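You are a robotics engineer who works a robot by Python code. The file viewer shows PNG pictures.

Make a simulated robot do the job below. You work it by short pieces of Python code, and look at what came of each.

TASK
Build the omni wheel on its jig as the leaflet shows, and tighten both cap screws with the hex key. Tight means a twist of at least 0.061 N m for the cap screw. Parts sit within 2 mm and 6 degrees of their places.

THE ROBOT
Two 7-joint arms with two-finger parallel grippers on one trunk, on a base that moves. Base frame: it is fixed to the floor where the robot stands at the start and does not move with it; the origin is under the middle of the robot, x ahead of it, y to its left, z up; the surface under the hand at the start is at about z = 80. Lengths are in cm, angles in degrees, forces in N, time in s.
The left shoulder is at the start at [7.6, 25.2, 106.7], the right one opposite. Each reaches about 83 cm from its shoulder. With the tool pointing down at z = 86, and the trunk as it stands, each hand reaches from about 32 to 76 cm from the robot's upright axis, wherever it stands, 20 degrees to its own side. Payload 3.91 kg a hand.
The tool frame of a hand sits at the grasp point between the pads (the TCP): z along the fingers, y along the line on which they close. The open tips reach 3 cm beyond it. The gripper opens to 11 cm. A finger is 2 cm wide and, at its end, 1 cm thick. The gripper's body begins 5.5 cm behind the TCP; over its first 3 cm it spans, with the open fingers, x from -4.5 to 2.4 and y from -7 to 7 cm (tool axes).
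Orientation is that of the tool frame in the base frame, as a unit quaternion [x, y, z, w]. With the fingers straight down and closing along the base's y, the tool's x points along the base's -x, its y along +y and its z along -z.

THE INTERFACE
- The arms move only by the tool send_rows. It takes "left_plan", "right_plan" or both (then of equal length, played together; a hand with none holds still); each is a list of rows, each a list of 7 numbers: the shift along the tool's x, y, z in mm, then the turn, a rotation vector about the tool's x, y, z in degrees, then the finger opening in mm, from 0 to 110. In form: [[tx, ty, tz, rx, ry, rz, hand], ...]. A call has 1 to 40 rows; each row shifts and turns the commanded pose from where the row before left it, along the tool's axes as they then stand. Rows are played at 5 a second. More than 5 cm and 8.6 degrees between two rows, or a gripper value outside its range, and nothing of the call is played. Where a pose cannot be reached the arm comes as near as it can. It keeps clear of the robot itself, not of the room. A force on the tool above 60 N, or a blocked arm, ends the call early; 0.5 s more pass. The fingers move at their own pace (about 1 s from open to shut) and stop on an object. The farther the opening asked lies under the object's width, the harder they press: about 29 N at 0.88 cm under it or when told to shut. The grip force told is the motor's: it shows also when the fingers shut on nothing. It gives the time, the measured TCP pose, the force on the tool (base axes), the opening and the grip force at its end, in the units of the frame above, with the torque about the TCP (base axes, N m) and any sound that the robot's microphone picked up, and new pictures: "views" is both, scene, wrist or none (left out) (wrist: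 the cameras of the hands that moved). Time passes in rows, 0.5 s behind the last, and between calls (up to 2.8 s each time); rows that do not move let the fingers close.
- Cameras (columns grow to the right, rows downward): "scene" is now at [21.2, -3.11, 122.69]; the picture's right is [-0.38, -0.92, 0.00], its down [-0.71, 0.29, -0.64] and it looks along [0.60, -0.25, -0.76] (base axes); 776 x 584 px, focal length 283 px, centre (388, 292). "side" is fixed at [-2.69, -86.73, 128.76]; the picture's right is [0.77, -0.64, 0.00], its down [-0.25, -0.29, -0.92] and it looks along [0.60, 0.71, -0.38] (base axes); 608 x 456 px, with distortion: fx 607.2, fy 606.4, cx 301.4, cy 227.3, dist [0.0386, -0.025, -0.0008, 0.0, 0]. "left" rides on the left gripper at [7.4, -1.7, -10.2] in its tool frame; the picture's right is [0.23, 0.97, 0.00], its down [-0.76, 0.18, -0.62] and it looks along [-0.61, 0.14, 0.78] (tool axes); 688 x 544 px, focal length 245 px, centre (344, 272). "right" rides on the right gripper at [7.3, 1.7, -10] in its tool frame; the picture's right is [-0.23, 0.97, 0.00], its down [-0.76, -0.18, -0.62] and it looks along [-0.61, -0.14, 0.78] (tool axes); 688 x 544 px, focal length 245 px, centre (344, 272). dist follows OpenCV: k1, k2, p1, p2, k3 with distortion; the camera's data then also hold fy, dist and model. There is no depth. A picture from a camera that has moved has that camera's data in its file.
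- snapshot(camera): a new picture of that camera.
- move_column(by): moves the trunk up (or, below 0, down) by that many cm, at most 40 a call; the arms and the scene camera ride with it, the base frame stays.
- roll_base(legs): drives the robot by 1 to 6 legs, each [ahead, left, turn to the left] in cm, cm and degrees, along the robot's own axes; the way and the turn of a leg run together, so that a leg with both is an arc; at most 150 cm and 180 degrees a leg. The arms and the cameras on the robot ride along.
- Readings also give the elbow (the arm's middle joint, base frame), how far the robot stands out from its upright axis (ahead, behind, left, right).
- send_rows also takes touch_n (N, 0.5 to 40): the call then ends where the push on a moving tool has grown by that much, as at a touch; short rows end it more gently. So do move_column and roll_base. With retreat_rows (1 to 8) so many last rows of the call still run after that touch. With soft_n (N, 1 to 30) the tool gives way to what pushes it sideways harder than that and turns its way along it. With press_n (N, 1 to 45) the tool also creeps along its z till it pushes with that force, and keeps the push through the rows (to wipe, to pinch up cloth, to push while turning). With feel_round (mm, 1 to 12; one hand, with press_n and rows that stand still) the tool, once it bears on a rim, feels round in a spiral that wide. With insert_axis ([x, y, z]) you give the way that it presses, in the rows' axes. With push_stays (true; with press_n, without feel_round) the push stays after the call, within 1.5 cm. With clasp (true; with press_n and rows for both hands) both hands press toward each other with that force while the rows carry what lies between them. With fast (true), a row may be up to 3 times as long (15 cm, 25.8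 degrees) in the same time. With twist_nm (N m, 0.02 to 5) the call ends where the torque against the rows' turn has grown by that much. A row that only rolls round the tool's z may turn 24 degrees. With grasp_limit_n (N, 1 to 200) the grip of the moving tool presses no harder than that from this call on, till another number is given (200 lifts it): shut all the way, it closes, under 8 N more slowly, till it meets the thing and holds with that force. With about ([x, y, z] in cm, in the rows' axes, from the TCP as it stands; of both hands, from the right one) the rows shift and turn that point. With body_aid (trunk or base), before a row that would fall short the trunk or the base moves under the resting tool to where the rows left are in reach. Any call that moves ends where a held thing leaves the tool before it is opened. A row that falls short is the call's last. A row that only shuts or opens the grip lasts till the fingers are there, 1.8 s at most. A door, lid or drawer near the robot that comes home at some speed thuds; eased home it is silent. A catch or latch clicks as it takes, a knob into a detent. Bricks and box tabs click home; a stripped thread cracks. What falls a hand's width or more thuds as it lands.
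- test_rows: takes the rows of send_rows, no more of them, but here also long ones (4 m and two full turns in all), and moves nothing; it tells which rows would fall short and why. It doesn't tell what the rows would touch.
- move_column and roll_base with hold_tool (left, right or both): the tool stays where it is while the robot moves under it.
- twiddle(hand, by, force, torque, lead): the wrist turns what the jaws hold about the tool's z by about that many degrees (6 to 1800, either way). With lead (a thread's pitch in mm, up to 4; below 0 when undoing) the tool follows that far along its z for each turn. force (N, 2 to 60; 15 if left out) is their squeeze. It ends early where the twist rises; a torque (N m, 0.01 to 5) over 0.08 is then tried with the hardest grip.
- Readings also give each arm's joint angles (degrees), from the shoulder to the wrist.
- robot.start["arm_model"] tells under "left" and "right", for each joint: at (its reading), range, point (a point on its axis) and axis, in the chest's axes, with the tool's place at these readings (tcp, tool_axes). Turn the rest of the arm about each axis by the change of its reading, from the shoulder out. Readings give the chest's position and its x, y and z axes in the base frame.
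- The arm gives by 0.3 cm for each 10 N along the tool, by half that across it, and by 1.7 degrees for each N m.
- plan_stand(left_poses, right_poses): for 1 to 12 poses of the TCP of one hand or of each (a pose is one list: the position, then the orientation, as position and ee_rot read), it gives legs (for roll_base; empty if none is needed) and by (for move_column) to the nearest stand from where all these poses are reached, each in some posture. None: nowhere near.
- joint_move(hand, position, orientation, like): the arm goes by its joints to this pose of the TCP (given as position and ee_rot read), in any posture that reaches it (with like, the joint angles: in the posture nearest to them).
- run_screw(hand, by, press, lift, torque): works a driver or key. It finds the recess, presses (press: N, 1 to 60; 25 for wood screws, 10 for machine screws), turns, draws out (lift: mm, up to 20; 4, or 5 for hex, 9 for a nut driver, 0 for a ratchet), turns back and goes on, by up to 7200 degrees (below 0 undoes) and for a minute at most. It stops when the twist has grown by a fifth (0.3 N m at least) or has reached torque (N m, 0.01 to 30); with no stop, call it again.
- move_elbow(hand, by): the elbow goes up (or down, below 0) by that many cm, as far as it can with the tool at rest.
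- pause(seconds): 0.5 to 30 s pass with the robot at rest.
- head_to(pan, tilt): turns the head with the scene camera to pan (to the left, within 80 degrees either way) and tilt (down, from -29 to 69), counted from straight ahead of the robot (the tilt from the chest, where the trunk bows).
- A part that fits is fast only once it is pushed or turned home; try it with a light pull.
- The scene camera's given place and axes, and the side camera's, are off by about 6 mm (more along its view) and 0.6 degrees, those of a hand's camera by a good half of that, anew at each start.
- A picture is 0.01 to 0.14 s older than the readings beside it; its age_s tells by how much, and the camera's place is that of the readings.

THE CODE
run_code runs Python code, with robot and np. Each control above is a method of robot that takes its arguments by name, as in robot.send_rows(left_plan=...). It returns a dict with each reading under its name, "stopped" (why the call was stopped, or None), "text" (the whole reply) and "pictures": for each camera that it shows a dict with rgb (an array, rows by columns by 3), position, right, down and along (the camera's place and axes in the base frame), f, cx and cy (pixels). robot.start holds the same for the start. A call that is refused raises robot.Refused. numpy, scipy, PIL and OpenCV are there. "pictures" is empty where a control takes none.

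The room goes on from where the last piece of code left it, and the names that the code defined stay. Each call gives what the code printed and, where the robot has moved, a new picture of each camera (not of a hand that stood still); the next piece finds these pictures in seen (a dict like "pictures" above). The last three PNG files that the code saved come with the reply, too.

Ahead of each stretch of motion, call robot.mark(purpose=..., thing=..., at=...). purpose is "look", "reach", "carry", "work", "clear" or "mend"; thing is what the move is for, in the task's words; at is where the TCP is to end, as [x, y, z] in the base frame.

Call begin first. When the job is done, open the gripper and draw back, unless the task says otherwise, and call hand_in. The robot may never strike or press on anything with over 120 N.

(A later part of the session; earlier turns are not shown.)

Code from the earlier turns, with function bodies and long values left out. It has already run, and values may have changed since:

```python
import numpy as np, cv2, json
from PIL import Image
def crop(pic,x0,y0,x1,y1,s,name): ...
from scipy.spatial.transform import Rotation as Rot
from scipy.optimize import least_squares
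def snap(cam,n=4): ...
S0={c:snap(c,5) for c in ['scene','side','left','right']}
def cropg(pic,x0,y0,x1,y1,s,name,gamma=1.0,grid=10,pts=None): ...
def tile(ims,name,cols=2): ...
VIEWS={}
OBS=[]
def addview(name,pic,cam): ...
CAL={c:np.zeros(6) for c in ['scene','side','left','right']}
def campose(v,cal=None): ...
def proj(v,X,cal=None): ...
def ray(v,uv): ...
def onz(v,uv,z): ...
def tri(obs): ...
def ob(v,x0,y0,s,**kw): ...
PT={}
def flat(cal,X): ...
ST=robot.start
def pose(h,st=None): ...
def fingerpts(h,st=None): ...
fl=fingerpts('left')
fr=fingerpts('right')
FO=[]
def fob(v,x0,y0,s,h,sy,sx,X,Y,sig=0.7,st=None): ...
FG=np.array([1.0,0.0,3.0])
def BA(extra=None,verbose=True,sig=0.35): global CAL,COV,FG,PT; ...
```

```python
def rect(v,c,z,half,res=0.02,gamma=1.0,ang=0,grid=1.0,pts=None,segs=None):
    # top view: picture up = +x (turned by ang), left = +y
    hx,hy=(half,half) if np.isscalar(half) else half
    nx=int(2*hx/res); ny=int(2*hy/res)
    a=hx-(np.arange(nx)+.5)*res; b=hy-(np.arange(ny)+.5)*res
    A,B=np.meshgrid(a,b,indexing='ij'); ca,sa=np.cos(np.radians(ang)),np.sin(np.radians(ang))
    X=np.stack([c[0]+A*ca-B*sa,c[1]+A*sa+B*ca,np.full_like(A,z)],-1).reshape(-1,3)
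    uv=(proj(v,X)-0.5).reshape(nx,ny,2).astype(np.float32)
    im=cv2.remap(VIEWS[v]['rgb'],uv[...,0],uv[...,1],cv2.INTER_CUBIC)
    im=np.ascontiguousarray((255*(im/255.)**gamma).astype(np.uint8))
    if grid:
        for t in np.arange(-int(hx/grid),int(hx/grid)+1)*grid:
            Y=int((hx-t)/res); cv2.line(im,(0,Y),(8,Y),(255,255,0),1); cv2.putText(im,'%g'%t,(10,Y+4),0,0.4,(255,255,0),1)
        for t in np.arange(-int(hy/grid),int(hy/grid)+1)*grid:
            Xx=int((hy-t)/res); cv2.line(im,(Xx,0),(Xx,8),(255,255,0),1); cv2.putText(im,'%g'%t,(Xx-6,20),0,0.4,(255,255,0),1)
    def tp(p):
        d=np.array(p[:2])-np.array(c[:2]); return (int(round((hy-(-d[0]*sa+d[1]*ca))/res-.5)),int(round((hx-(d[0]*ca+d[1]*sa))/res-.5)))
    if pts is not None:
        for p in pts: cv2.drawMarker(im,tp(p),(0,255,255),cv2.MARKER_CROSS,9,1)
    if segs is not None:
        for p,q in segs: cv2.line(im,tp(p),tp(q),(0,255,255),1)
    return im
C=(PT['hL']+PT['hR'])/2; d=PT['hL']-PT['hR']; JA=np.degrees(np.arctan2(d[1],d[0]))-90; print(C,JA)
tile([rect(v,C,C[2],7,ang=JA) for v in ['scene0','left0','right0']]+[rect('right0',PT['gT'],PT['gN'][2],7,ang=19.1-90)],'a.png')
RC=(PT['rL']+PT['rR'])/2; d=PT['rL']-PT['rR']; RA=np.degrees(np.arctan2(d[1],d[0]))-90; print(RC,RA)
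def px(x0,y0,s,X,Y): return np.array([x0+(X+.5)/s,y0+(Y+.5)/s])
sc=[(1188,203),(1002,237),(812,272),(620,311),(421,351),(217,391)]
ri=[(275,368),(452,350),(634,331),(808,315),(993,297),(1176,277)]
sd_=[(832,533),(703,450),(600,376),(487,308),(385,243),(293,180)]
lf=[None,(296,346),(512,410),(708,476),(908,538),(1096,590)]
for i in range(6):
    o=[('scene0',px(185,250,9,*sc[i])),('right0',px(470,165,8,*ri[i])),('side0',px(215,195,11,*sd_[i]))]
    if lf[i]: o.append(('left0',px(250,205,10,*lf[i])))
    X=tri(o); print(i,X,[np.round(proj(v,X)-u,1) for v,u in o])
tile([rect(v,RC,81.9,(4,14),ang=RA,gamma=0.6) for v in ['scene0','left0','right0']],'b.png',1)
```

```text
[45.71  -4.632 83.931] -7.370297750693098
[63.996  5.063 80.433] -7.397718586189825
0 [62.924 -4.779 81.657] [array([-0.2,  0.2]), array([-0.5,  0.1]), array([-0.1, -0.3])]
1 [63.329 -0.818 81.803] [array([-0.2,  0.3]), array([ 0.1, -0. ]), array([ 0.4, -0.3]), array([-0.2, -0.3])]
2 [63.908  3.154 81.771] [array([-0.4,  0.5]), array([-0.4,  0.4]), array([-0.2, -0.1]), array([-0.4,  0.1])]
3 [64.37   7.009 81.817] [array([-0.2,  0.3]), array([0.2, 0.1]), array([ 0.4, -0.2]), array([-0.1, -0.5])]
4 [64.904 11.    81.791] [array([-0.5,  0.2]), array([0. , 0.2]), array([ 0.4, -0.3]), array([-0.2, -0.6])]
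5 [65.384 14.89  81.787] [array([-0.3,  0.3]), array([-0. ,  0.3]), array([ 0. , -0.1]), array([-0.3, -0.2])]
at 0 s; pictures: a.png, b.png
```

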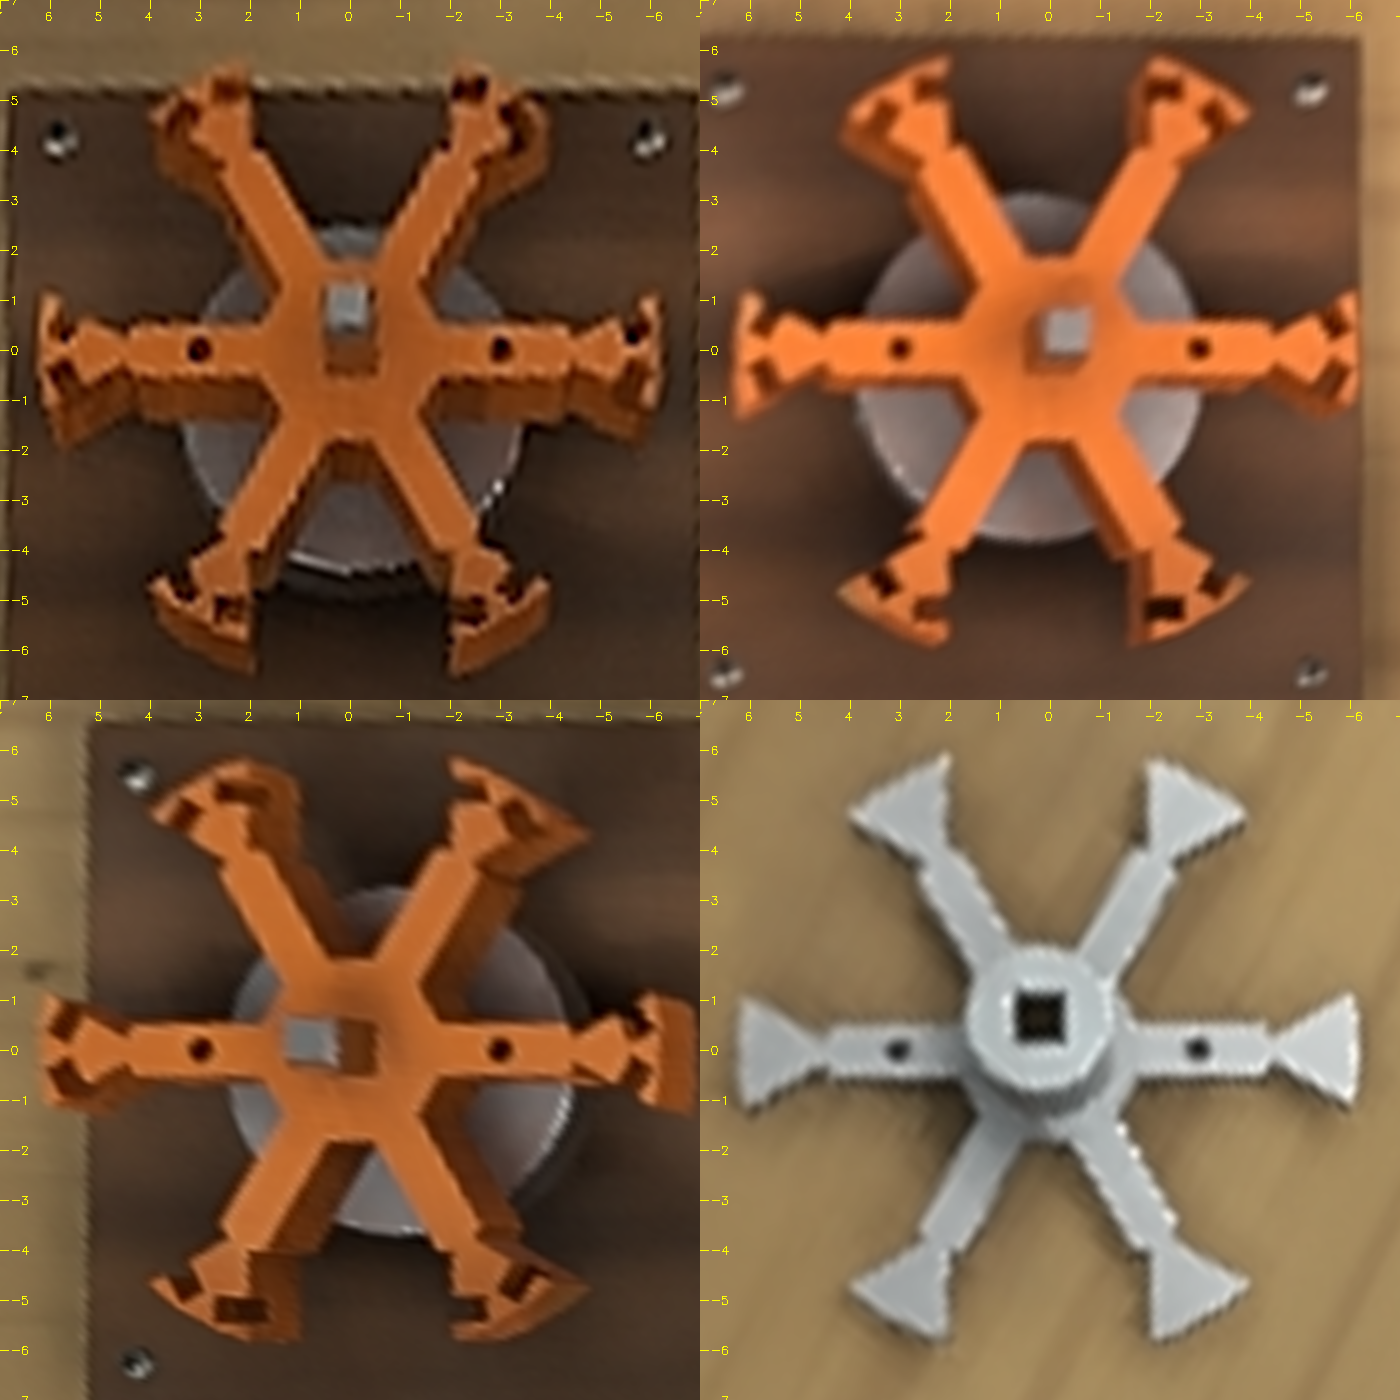

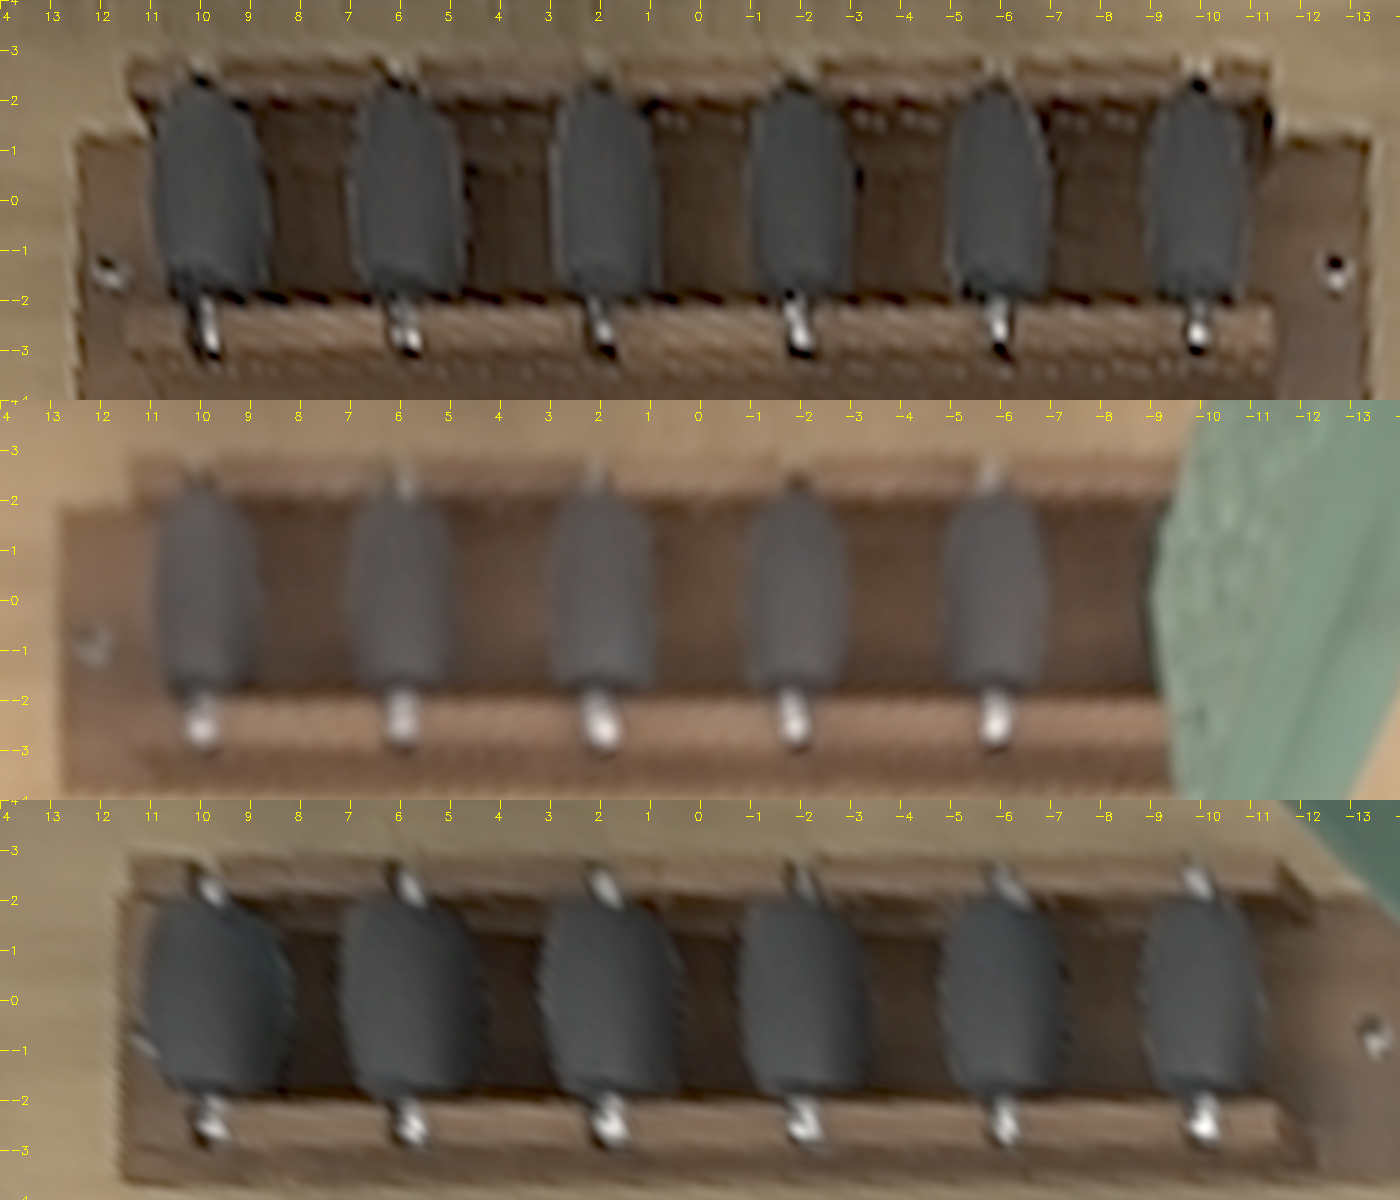

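```python
from scipy.spatial.transform import Slerp
R0=Rot.from_quat([0,1,0,0]).as_matrix()
def Rz(a): return Rot.from_euler('z',a,degrees=True).as_matrix()
def down(yaw): return Rz(yaw)@R0
def yawof(R): return np.degrees(np.arctan2(-R[0,1],R[1,1]))
def tiltof(R): return np.degrees(R[:2,2])
CMD={h:list(pose(h))+[110.] for h in('left','right')}
def torows(p,R,seq):
    rows=[]
    for q,Q,g in seq:
        rows.append([float(x) for x in list(R.T@(q-p)*10)+list(np.degrees(Rot.from_matrix(R.T@Q).as_rotvec()))+[g]]); p,R=q,Q
    return rows
def path(p0,Ra,g0,pts,Rb=None,g1=None,vmax=3.5,wmax=7.5,blend=2.5,rs=(0,1),gs=(0,1),nmin=2):
    # polyline with rounded corners, eased in time; turn and grip change over the given parts of the length
    P=[np.array(p0,float)]+[np.array(p,float) for p in pts]; Rb=Ra if Rb is None else Rb; g1=g0 if g1 is None else g1
    D=[P[0]]
    for i in range(1,len(P)-1):
        a,b=P[i-1]-P[i],P[i+1]-P[i]; la,lb=np.linalg.norm(a),np.linalg.norm(b)
        A=P[i]+a/la*min(blend,la/2); B=P[i]+b/lb*min(blend,lb/2)
        D+=[(1-t)**2*A+2*t*(1-t)*P[i]+t*t*B for t in np.linspace(0,1,15)]
    D.append(P[-1]); D=np.array(D); s=np.r_[0,np.cumsum(np.linalg.norm(np.diff(D,axis=0),axis=1)+1e-9)]; L=s[-1]
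    rv=Rot.from_matrix(Rb@Ra.T).as_rotvec(); ang=np.degrees(np.linalg.norm(rv))
    u=np.linspace(0,1,600); fr=lambda u,r: np.clip((u-r[0])/(r[1]-r[0]),0,1)
    cost=np.r_[0,np.cumsum(np.maximum(np.diff(u)*L/vmax,np.diff(fr(u,rs))*ang/wmax)+1e-12)]; T=cost[-1]
    ta=min(1.5,T); n=max(nmin,int(np.ceil(T+ta))); t=np.linspace(0,n,n*20+1)
    v=np.minimum(1,np.minimum(t,n-t)/max(ta,.5)); c=np.r_[0,np.cumsum((v[1:]+v[:-1])/2)]; c=(c/c[-1]*T)[20::20]
    seq=[]
    for uu in np.interp(c,cost,u):
        seq.append((np.array([np.interp(uu*L,s,D[:,k]) for k in range(3)]),Rot.from_rotvec(rv*fr(uu,rs)).as_matrix()@Ra,g0+(g1-g0)*fr(uu,gs)))
    return seq
def show(h,r=None):
    r=r or ST; p,R=pose(h,r)
    print(h,'t',r['t'],'pos',p,'cmd',CMD[h][0].round(2),'yaw %.2f/%.2f'%(yawof(R),yawof(CMD[h][1])),'tilt',tiltof(R).round(2),'w',r[h+'_grip_width'],'gf',r[h+'_gripper_force'],'F',r[h+'_force'],'T',r[h+'_ft_torque'],'stop',r['stopped'])
    for l in r['text'].split('\n'):
        if l.split(':')[0] not in robot.start: print('   |',l)
def play(h,seq,**kw):
    global ST
    rows=torows(CMD[h][0],CMD[h][1],seq)
    r=robot.send_rows(**{h+'_plan':rows},**kw); ST=r
    if r['stopped']: CMD[h]=list(pose(h,r))+[seq[-1][2]]
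    else: CMD[h]=list(seq[-1])
    show(h,r); return r
def plan(h,pts,Rb=None,g1=None,**kw): return path(*CMD[h],pts,Rb,g1,**kw)
def test(h,poses):
    p,R,g=CMD[h]
    r=robot.test_rows(**{h+'_plan':torows(p,R,[(np.array(q,float),down(y),g) for q,y in poses])}); print(r['text']); return r
def rackp(i,z): return np.r_[RC[:2]+(Rz(RA)@[0,(i-2.5)*3.96,0])[:2],z]
def slotp(a,z,r=5.2): return np.r_[C[:2]+(Rz(JA+a)@[r,0,0])[:2],z]
for i,a,y in [(5,0,-90),(4,180,-90),(5,0,90),(4,180,90),(3,60,-30),(2,120,30),(1,240,-30),(0,300,30)]:
    print(i,a,y); test('left',[(rackp(i,90),RA),(rackp(i,84),RA),(rackp(i,90),RA),(slotp(a,90),JA+y),(slotp(a,86),JA+y)])
```

```text
5 0 -90
left hand would fall short: row 4, 5 (row 4: joint 7 at its end (1 is at the shoulder); short by 11.1 cm and 42.0 degrees; another posture of the arm reaches the last pose; with body_aid the robot looks for a place from which the rows are in reach)
4 180 -90
left hand would fall short: row 4, 5 (row 4: joint 7 at its end (1 is at the shoulder); short by 5.2 cm and 17.0 degrees; another posture of the arm reaches the last pose; with body_aid the robot looks for a place from which the rows are in reach)
5 0 90
every row is in reach
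4 180 90
every row is in reach
3 60 -30
every row is in reach
2 120 30
every row is in reach
1 240 -30
every row is in reach
0 300 30
every row is in reach
at 0 s; pictures: scene, side
```

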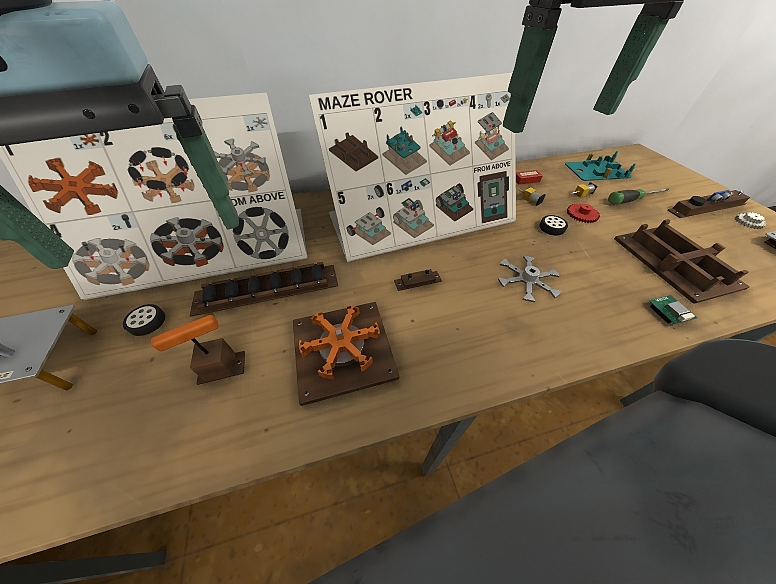

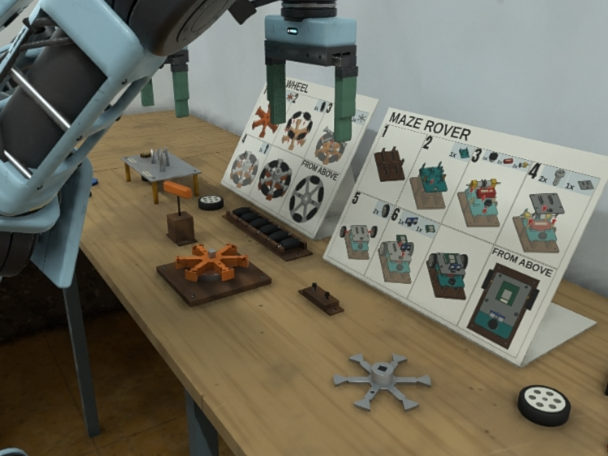

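```python
print(tri([('scene0',(267.5,93)),('side0',(379,99))]),tri([('scene0',(307,258)),('side0',(313.5,238.5))]),tri([('scene0',(83,299.5)),('side0',(220.5,183))]))
print('handle',tri([('scene0',px(145,305,6,240,167)),('side0',px(130,170,6,286,117)),('left0',px(330,150,6,338,362))]))
print(onz('left0',px(330,150,6,170,348),90),onz('left0',px(330,150,6,508,376),90))
```

```text
[ 84.127  -6.094 106.392] [69.355 -3.966 80.477] [74.377 37.118 80.657]
handle [50.172 14.037 90.333]
[50.804 10.37  90.   ] [49.732 17.886 90.   ]
at 0 s; pictures: none, as the robot has not moved
```

```python
robot.mark(purpose='reach',thing='first roller',at=rackp(0,84.2).round(2).tolist())
r=play('left',plan('left',[rackp(0,94),rackp(0,88)],down(RA),32,blend=4,rs=(0,.8),gs=(0,.8)))
STV={}
def look(h,name,n=4):
    p=snap(h,n); addview(name,p,h); STV[name]=ST; return p
p=look('left','L1')
cropg(p,230,150,530,330,4,'a.png',gamma=0.6,grid=20,pts=[proj('L1',rackp(i,81.8))-.5 for i in range(6)]+[proj('L1',PT[k])-.5 for k in PT])
print(r['left_joint angles'],r['chest position'])
```

```text
left t 2.7 pos [62.59 -4.82 88.04] cmd [62.72 -4.75 88.  ] yaw -7.57/-7.40 tilt [0.12 0.11] w 3.22 gf 0.0 F [0.6, 0.5, 0.2] T [0.03, -0.01, 0.0] stop None
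   | left joints allow a turn about the tool's z of: [30.0, -310.0]
[123.4, -10.9, -93.4, 36.9, -86.2, 88.8, -139.7] [5.93, -0.06, 107.72]
at 3 s; pictures: scene, left, side, a.png
```

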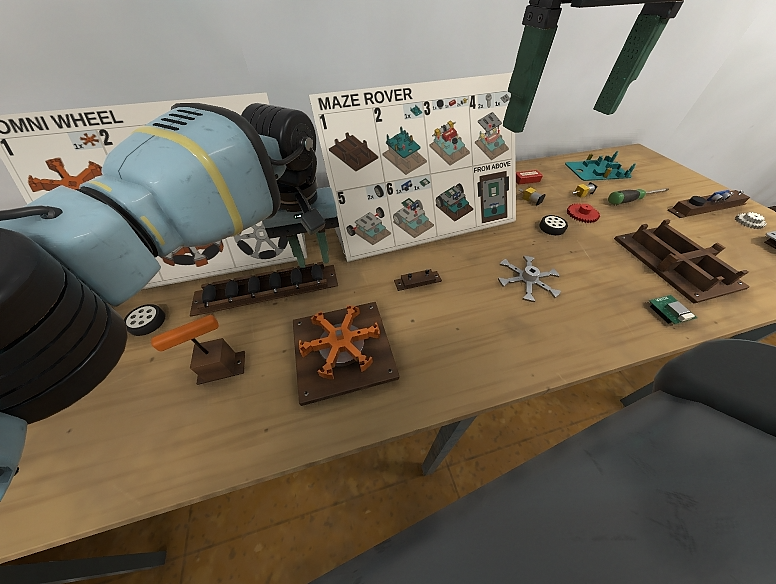

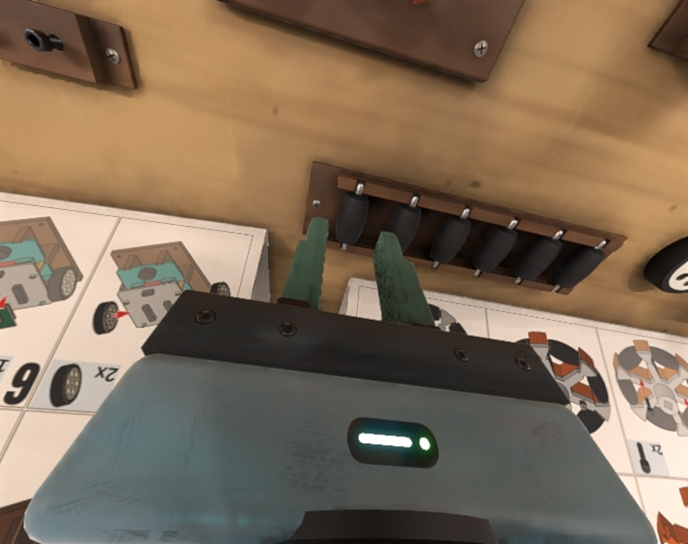

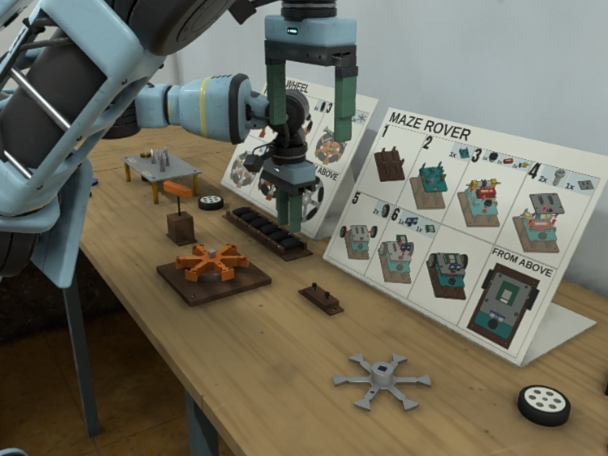

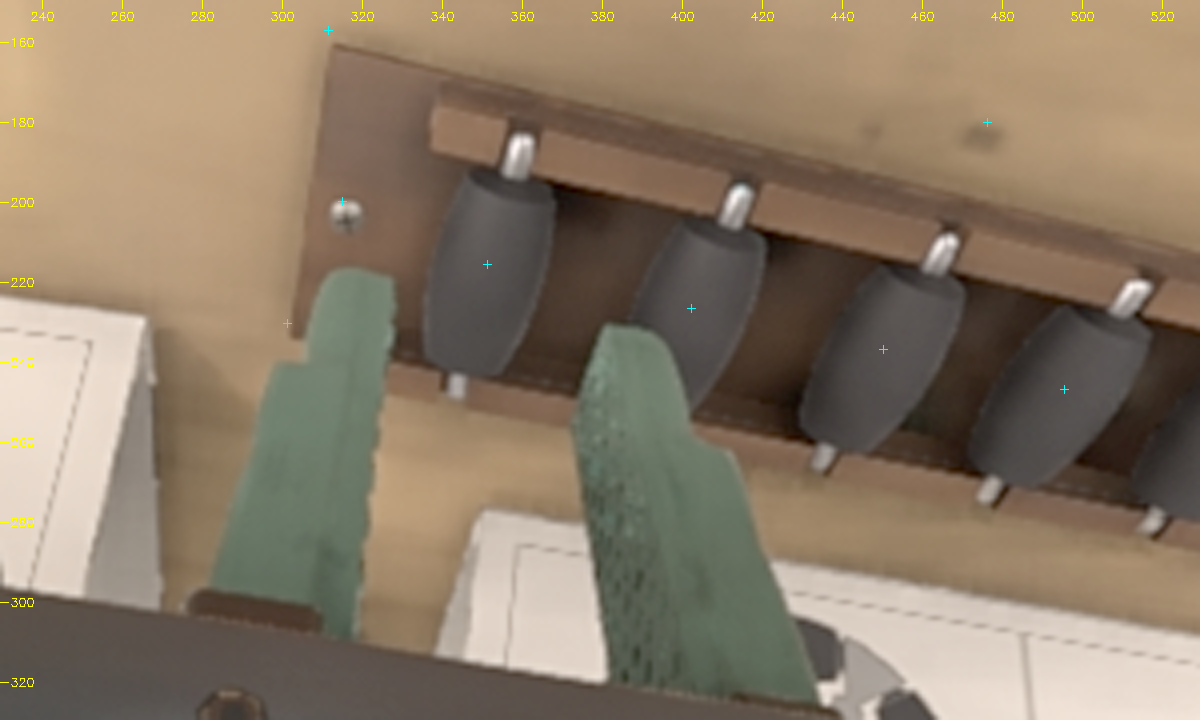

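```python
PATCH={}
def patches(v,names=None,name='a.png',h=14,s=10,cols=5,gamma=0.7):
    ims=[]; img=VIEWS[v]['rgb']; pad=np.pad(img,((h,h),(h,h),(0,0)))
    for k in (names or PT):
        u=proj(v,PT[k]); p,Rc=campose(v)
        if (PT[k]-p)@Rc[:,2]<0 or not(3<u[0]<img.shape[1]-3 and 3<u[1]<img.shape[0]-3): continue
        x0,y0=int(u[0])-h,int(u[1])-h; PATCH[v,k]=(x0,y0,s,len(ims)%cols*2*h*s,len(ims)//cols*2*h*s)
        im=cropg(pad,x0+h,y0+h,x0+3*h,y0+3*h,s,None,gamma=gamma,grid=0,pts=[u-.5+h]); cv2.putText(im,k,(4,14),0,0.5,(255,255,0),1); im[:,-1]=0; im[-1]=0; ims.append(im)
    tile(ims,name,cols)
def pob(v,**kw):
    global OBS
    for k,(X,Y) in kw.items():
        x0,y0,s,ox,oy=PATCH[v,k]; OBS=[o for o in OBS if not(o[0]==v and o[1]==k)]; OBS.append((v,k,px(x0,y0,s,X-ox,Y-oy)))
patches('L1')
print(STV['L1']['pictures'].keys(), VIEWS['L1']['p'], (VIEWS['L1']['p']-pose('left')[0])@pose('left')[1], (VIEWS['left0']['p']-pose('left',robot.start)[0])@pose('left',robot.start)[1])
```

```text
dict_keys([]) [55.17 -5.43 98.05] [  7.256  -1.561 -10.027] [  7.47  -1.62 -10.18]
at 3 s; pictures: a.png
```

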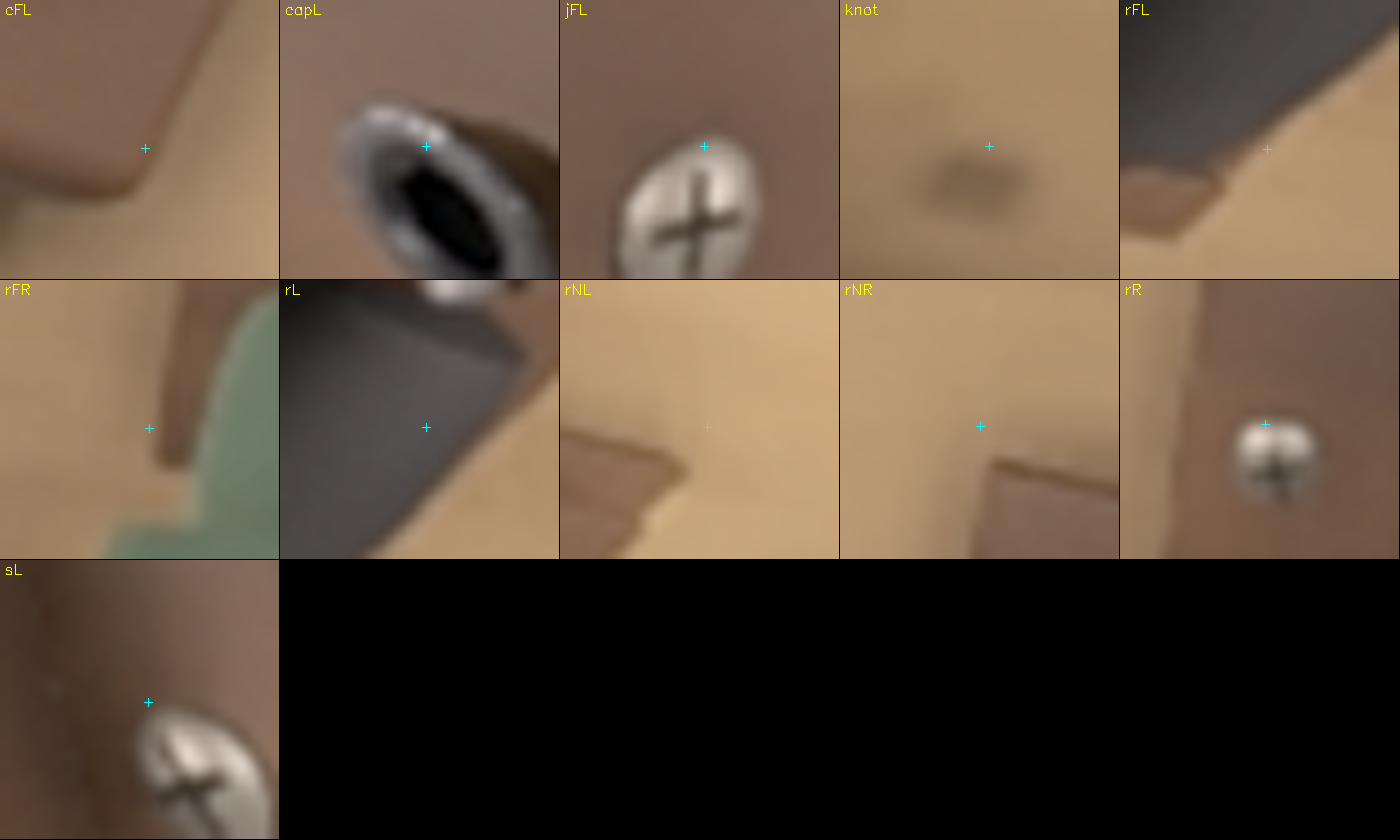

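```python
def rel(pic,p,R):
    Rc=np.array([pic['right'],pic['down'],pic['along']]).T
    return (pic['position']-p)@R, np.degrees(Rot.from_matrix(R.T@Rc).as_rotvec())
print(rel(robot.start['pictures']['left'],*pose('left',robot.start)),rel(S0['left'],*pose('left',robot.start)))
print(rel(seen['left'],*pose('left')),rel(seen['left'],*CMD['left'][:2]))
for i in range(2): print(rel(robot.snapshot(camera='left')['pictures']['left'],*pose('left')))
print(rel(robot.start['pictures']['right'],*pose('right',robot.start)))
q=robot.snapshot(camera='right')['pictures']['right']; print(rel(q,*pose('right')),q['position'],q['along'])
print(ST['text']); print(seen['scene']['position'],seen['scene']['along'])
```

```text
(array([  7.47,  -1.62, -10.18]), array([-32.425, -25.799,  73.778])) (array([  7.47,  -1.62, -10.18]), array([-32.425, -25.799,  73.778]))
(array([  7.256,  -1.561, -10.027]), array([-32.389, -25.922,  73.644])) (array([  7.402,  -1.642, -10.05 ]), array([-32.534, -25.992,  73.816]))
(array([  7.256,  -1.561, -10.027]), array([-32.389, -25.922,  73.644]))
(array([  7.256,  -1.561, -10.027]), array([-32.389, -25.922,  73.644]))
(array([  7.074,   1.836, -10.17 ]), array([-27.448, -34.549,  98.593]))
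(array([  7.064,   1.836, -10.16 ]), array([-27.454, -34.55 ,  98.593])) [ 37.38 -29.54 124.17] [ 0.608 -0.142 -0.781]
t: 2.7
left_position: [62.59, -4.82, 88.04]
left_ee_rot: [0.066, 0.998, 0.001, 0.001]
left_force: [0.6, 0.5, 0.2]
left_ft_torque: [0.03, -0.01, 0.0]
left_grip_width: 3.22
left_gripper_force: 0.0
left_joint angles: [123.4, -10.9, -93.4, 36.9, -86.2, 88.8, -139.7]
left_elbow: [39.91, 15.92, 106.89]
right_position: [44.44, -31.39, 114.01]
right_ee_rot: [0.001, 1.0, 0.0, 0.0]
right_force: [0.0, 0.1, 0.2]
right_ft_torque: [0.05, 0.02, 0.01]
right_grip_width: 11.01
right_gripper_force: 0.1
right_joint angles: [12.6, 135.8, 39.5, 100.0, 134.0, -92.4, 34.8]
right_elbow: [18.32, -46.89, 129.63]
left joints allow a turn about the tool's z of: [30.0, -310.0]
trunk travel left (down, up): [-33.0, 18.4]
robot x, y, heading: [-0.03, 0.1, 0.0]
stands out: [67.8, 31.1, 31.6, 55.2]
chest position: [5.93, -0.06, 107.72]
chest axes: [[0.8484, 0.0, -0.5293], [0.0, 1.0, 0.0001], [0.5293, -0.0001, 0.8484]]
head pan, tilt: [-22.6, 49.9]
[ 21.2   -3.11 122.68] [ 0.595 -0.248 -0.764]
at 3 s; pictures: none, as the robot has not moved
```

```python
def FK(h,st=None):
    st=st or ST; m=robot.start['arm_model'][h]; q=np.array(st[h+'_joint angles'])-np.array(m['at'])
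    p=np.array(m['tcp'],float); R=np.array(m['tool_axes']).T
    for j in range(6,-1,-1):
        a=np.array(m['axis'][j]); Q=Rot.from_rotvec(a/np.linalg.norm(a)*np.radians(q[j])).as_matrix(); c=np.array(m['point'][j])
        p=c+Q@(p-c); R=Q@R
    A=np.array(st['chest axes']).T
    return np.array(st['chest position'])+A@p, A@R
for h,st,pic in [('left',robot.start,S0['left']),('left',ST,seen['left']),('right',robot.start,S0['right'])]:
    p,R=FK(h,st); print(p,yawof(R),tiltof(R),rel(pic,p,R))
Rn=np.array([[0.23,0.97,0],[-0.76,0.18,-0.62],[-0.61,0.14,0.78]]).T; print(np.degrees(Rot.from_matrix(Rn).as_rotvec()))
```

```text
[ 45.768   7.876 110.125] 0.11936275156222886 [0.018 0.046] (array([  7.439,  -1.672, -10.25 ]), array([-32.354, -25.853,  73.882]))
[62.634 -4.843 87.915] -7.4173596866744615 [ 0.071 -0.104] (array([  7.31 ,  -1.561, -10.143]), array([-32.559, -25.857,  73.842]))
[ 44.544 -31.43  114.012] -0.06579029935581597 [-0.015 -0.027] (array([  7.169,   1.877, -10.157]), array([-27.47 , -34.553,  98.647]))
[-32.498 -25.862  73.609]
at 3 s; pictures: none, as the robot has not moved
```

```python
MOUNT={'left':(np.array([7.4,-1.65,-10.17]),Rot.from_rotvec(np.radians([-32.45,-25.87,73.75])).as_matrix()),
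       'right':(np.array([7.2,1.8,-10.1]),Rot.from_rotvec(np.radians([-27.46,-34.55,98.6])).as_matrix())}
def fuse(v,st,cmd=None):
    V=VIEWS[v]; h=V['cam']; t,M=MOUNT[h]
    V.setdefault('praw',V['p']);V.setdefault('Rraw',V['R'])
    Rt=V['Rraw']@M.T; L=[(V['praw']-Rt@t,Rt),pose(h,st),FK(h,st)]
    p=np.mean([a for a,b in L],0); R=Rot.from_matrix([b for a,b in L]).mean().as_matrix()
    V['tp0'],V['tR0']=p,R; V['d']=np.zeros(6); V['cmd']=cmd; setd(v,V['d'])
def setd(v,d):
    V=VIEWS[v]; t,M=MOUNT[V['cam']]; V['d']=np.array(d)
    V['tp']=V['tp0']+d[:3]; V['tR']=Rot.from_rotvec(np.radians(d[3:])).as_matrix()@V['tR0']
    V['p']=V['tp']+V['tR']@t; V['R']=V['tR']@M
fuse('left0',robot.start);fuse('right0',robot.start);fuse('L1',ST,[np.copy(c) for c in CMD['left']])
def look(h,name,n=4):
    p=snap(h,n); addview(name,p,h); STV[name]=ST; fuse(name,ST,[np.copy(c) for c in CMD[h]]); VIEWS[name]['sig']=0.5; return p
VIEWS['L1']['sig']=0.6
FO=[(v,'left0' if p[1]>0 else 'right0',w,sy,sx,u,sg) for v,p,R,w,sy,sx,u,sg in FO]
def BA(extra=None,verbose=True,sig=0.35):
    global CAL,PT,FG
    names=sorted({k for v,k,u in OBS if sum(1 for o in OBS if o[1]==k)>1})
    cams=list(CAL); nc=6*len(cams)
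    X0=[PT[n] if n in PT else tri([(v,u) for v,k,u in OBS if k==n]) for n in names]
    byv={}
    for v,k,u in OBS:
        if k in names: byv.setdefault(v,[]).append((names.index(k),u))
    hv=[v for v in byv if 'd' in VIEWS[v]]; nv=6*len(hv)
    x0=np.concatenate([np.concatenate([CAL[c] for c in cams]),FG,np.concatenate([VIEWS[v]['d'] for v in hv]),np.ravel(X0)])
    def un(x):
        for i,v in enumerate(hv):
            d=x[nc+3+6*i:nc+9+6*i]
            if np.any(d!=VIEWS[v]['d']): setd(v,d)
        return {c:x[6*i:6*i+6] for i,c in enumerate(cams)}, x[nc:nc+3], x[nc+3+nv:].reshape(-1,3)
    rob=lambda r: np.sign(r)*np.sqrt(8*(np.sqrt(1+r*r/4)-1))
    def fres(cal,fg): return np.array([(proj(v,VIEWS[t]['tp']+VIEWS[t]['tR']@np.array([sx*fg[0],sy*(w+fg[1]),fg[2]]),cal)-u)/sg for v,t,w,sy,sx,u,sg in FO])
    def res(x):
        cal,fg,X=un(x); r=[]
        for v,l in byv.items():
            r.append(rob(((proj(v,X[[i for i,u in l]],cal)-np.array([u for i,u in l]))/VIEWS[v].get('sig',sig)).ravel()))
        for c in cams:
            k=0.55 if c in('left','right') else 1
            r.append(cal[c]/(k*np.array([.5,.5,.8,.5,.5,.5])))
        for v in hv: r.append(VIEWS[v]['d']/np.array([.05,.05,.05,.08,.08,.08]))
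        r.append(rob(fres(cal,fg).ravel())); r.append((fg-[1,0,3])/0.06)
        if extra: r.append(extra(cal,dict(zip(names,X))))
        return np.concatenate(r)
    s=least_squares(res,x0,diff_step=None,max_nfev=12)
    CAL,FG,X=un(s.x); PT=dict(zip(names,X)); sd=np.sqrt(np.diag(np.linalg.inv(s.jac.T@s.jac)))
    if verbose:
        for i,c in enumerate(cams): print(c,CAL[c].round(2),'+-',sd[6*i:6*i+6].round(2))
        print('FG',FG,'finger rms',np.sqrt((fres(CAL,FG)**2).mean()).round(2),'post sd',sd[nc+3+nv+3*names.index('post'):][:3])
        for v,l in byv.items():
            e=proj(v,X[[i for i,u in l]])-np.array([u for i,u in l]); print(v,len(l),'rms',np.sqrt((e**2).mean()).round(2),'worst',names[l[np.argmax(np.abs(e).max(1))][0]],np.abs(e).max().round(2),VIEWS[v].get('d',np.zeros(0)).round(2))
    return s
pob('L1',cFL=(135,197),jFL=(694,224),knot=(974,186),rFL=(1226,178),rFR=(156,468),rNL=(690,465),rNR=(992,464),rR=(1276,464),sL=(196,789))
s=BA(flat)
for k in PT: print(k,PT[k].round(2),end='; ')
print(np.linalg.norm(PT['hL']-PT['hR']),np.linalg.norm(PT['cFL']-PT['cFR']),np.linalg.norm(PT['cNR']-PT['cFR']))
def upd():
    global C,JA,RC,RA
    C=(PT['hL']+PT['hR'])/2; d=PT['jFL']-PT['jFR']+PT['jNL']-PT['jNR']+Rz(90)@(PT['jFL']-PT['jNL']+PT['jFR']-PT['jNR']); JA=np.degrees(np.arctan2(d[1],d[0]))-90
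    RC=(PT['rL']+PT['rR'])/2; d=PT['rL']-PT['rR']; RA=np.degrees(np.arctan2(d[1],d[0]))-90; print('C',C,JA,'RC',RC,RA)
upd()
cropg(VIEWS['L1'],295,165,435,270,10,'a.png',gamma=0.6)
tile([rect(v,RC,81.5,(4,14),ang=RA,gamma=0.6) for v in ['L1','left0','right0']],'b.png',1)
```

```text
scene [-0.62  0.17  0.83 -0.16  0.04  0.35] +- [0.1  0.09 0.08 0.12 0.11 0.08]
side [-0.19  0.3  -0.31 -0.05 -0.13  0.04] +- [0.17 0.17 0.22 0.1  0.1  0.1 ]
left [-0.52 -0.2  -0.56  0.04 -0.11 -0.08] +- [0.04 0.06 0.08 0.13 0.11 0.1 ]
right [-0.14 -0.02 -0.93  0.12 -0.06  0.41] +- [0.04 0.06 0.08 0.13 0.11 0.1 ]
FG [0.957 0.078 3.007] finger rms 0.54 post sd [0.058 0.049 0.1  ]
scene0 30 rms 0.19 worst kH 0.5 []
left0 23 rms 0.18 worst sR 0.59 [ 0.01 -0.01  0.02  0.03 -0.01  0.  ]
right0 26 rms 0.15 worst cFR 0.48 [ 0.02  0.02  0.01  0.02 -0.   -0.  ]
side0 24 rms 0.27 worst kNR 1.16 []
L1 9 rms 0.26 worst cFL 0.54 [-0.03 -0.01 -0.02 -0.03  0.02  0.  ]
cFL [54.1   1.86 80.96]; cFR [ 52.24 -12.92  80.96]; cNL [39.34  3.73 80.95]; cNR [ 37.5  -11.06  80.9 ]; capL [ 54.75 -21.07  82.16]; capR [ 54.32 -24.63  82.15]; gF [ 49.44 -42.74  80.4 ]; gN [ 43.77 -44.71  80.4 ]; gT [ 46.59 -43.72  82.07]; hL [46.17 -1.64 83.93]; hR [45.41 -7.58 83.92]; jFL [52.79  0.85 81.19]; jFR [ 51.2  -11.66  81.2 ]; jNL [40.31  2.43 81.17]; jNR [ 38.75 -10.05  81.19]; kFR [51.82 11.78 84.9 ]; kH [50.12 13.91 84.99]; kNL [48.36 16.08 84.99]; kNR [47.95 12.21 84.92]; kS [49.75 11.29 80.41]; knot [59.96  4.31 79.94]; post [45.78 -4.63 85.19]; rFL [68.88 18.22 80.19]; rFR [65.41 -8.59 80.15]; rL [65.72 17.74 80.42]; rNL [62.86 18.86 80.2 ]; rNR [59.51 -7.84 80.07]; rR [62.49 -7.48 80.42]; sL [ 54.99 -19.    80.4 ]; sR [ 53.97 -26.74  80.44]; 5.992935845698975 14.897893117075832 14.851282488678084
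C [45.788 -4.608 83.926] -7.247160972509562 RC [64.106  5.13  80.421] -7.312201903556911
at 3 s; pictures: a.png, b.png
```

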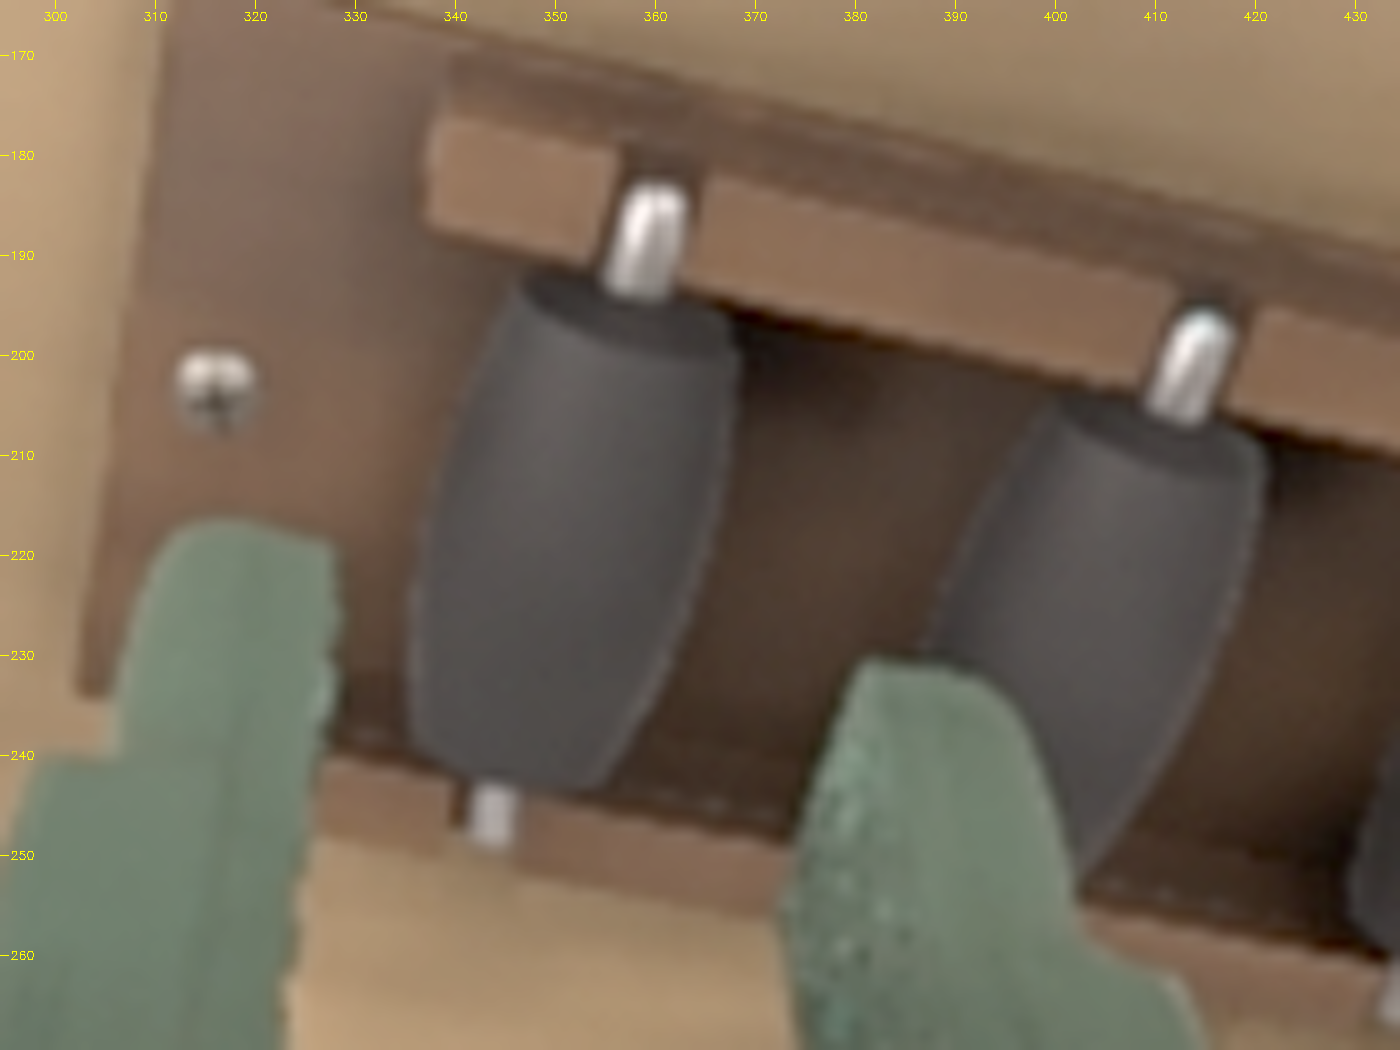

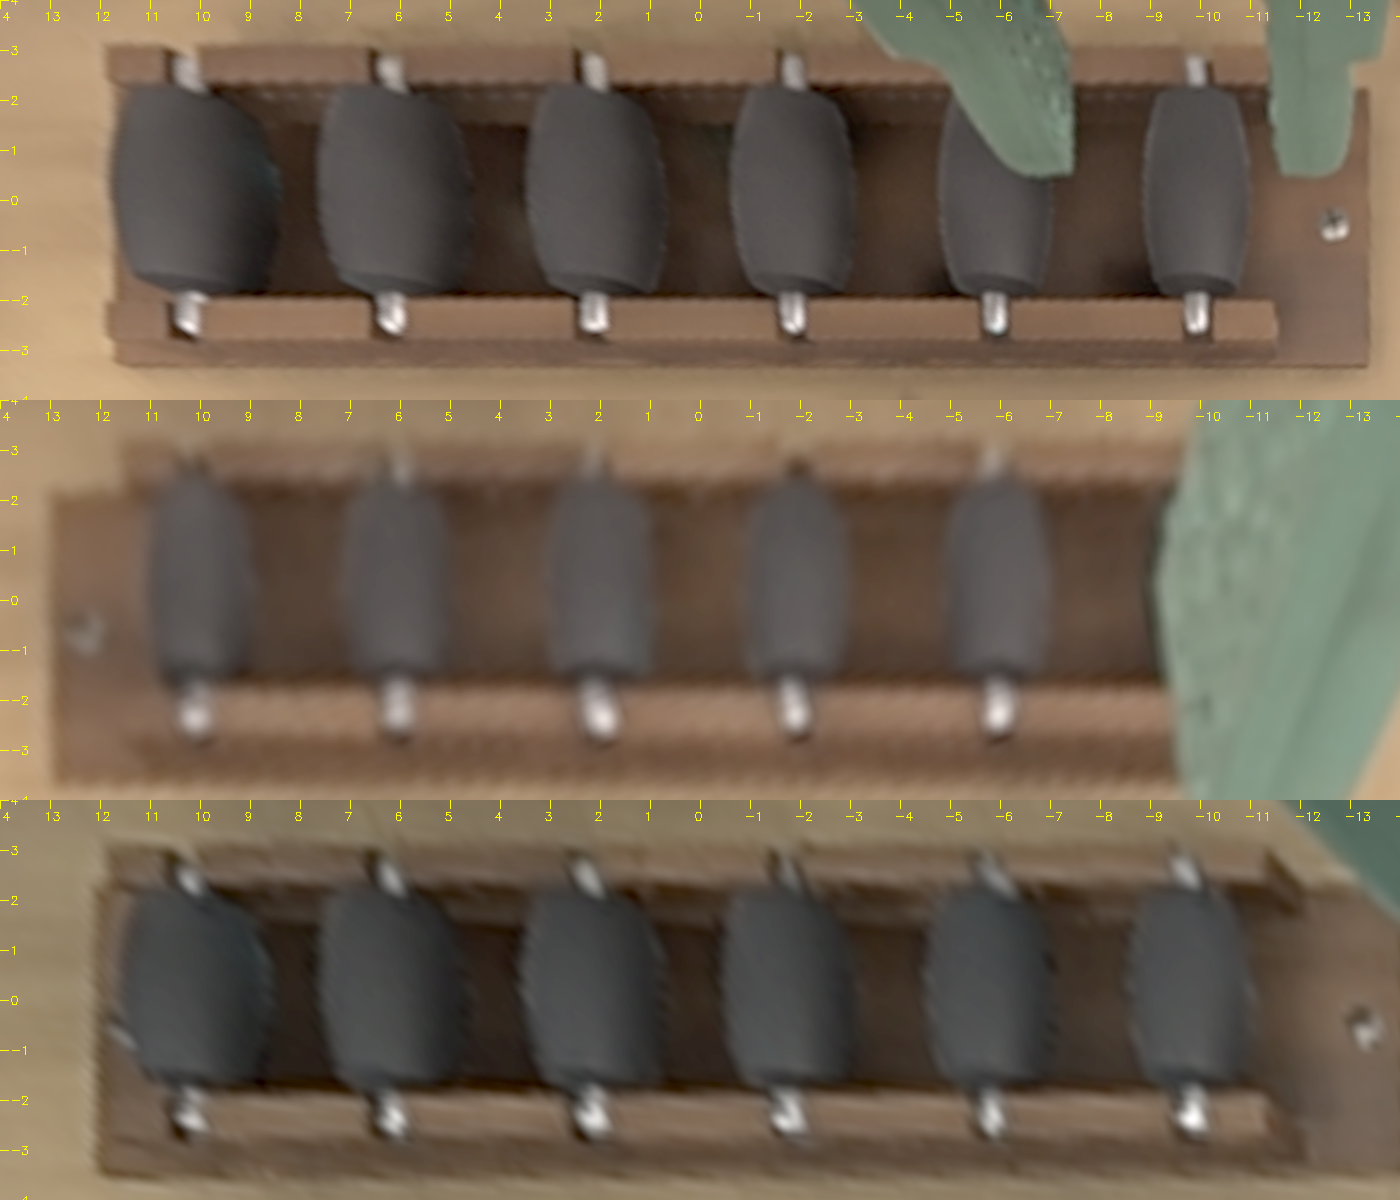

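```python
TH=np.linspace(0,2*np.pi,41)
def ring(c,R,r): return c+r*(np.outer(np.cos(TH),R[:,1])+np.outer(np.sin(TH),R[:,2]))
RL,RP,RE=1.85,2.6,0.72
def roller_lines(v,c,R):
    ts=np.linspace(-RL,RL,11); pts=np.vstack([ring(c+R[:,0]*t,R,1-(1-RE)*(t/RL)**2) for t in ts])
    hull=lambda P: (lambda h:np.vstack([h,h[:1]]))(cv2.convexHull(proj(v,P).astype(np.float32))[:,0])
    L=[hull(pts)]
    p,_=campose(v); sg=np.sign((p-c)@R[:,0]); L.append(proj(v,ring(c+R[:,0]*RL*sg,R,RE)))
    for s in(-1,1): L.append(hull(np.vstack([ring(c+R[:,0]*t*s,R,0.2) for t in(RL,RP)])))
    return L
def over(v,box,s,lines,name=None,gamma=0.6,col=(0,255,255),lines2=None,grid=10):
    x0,y0,x1,y1=box; im=cropg(VIEWS[v],x0,y0,x1,y1,s,None,gamma=gamma,grid=grid)
    for LL,cc in((lines,col),(lines2 or [],(255,255,0))):
        for l in LL: cv2.polylines(im,[np.round(((np.array(l)-[x0,y0])*s-.5)*16).astype(np.int32)],False,cc,1,cv2.LINE_AA,4)
    if name: Image.fromarray(im).save(name)
    return im
def rackp(i,z): return np.r_[RC[:2]+(Rz(RA)@[0,(i-2.5)*3.98,0])[:2],z]
over('L1',(325,170,525,290),7,sum([roller_lines('L1',rackp(i,81.8),Rz(RA)) for i in range(6)],[]),'a.png')
print(rackp(0,81.8),VIEWS['L1']['tp'],CMD['left'][0],yawof(VIEWS['L1']['tR']),tiltof(VIEWS['L1']['tR']))
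```

```text
[62.84  -4.739 81.8  ] [62.623 -4.818 87.927] [62.722 -4.754 88.   ] -7.488206208094906 [ 0.085 -0.031]
at 3 s; pictures: a.png
```

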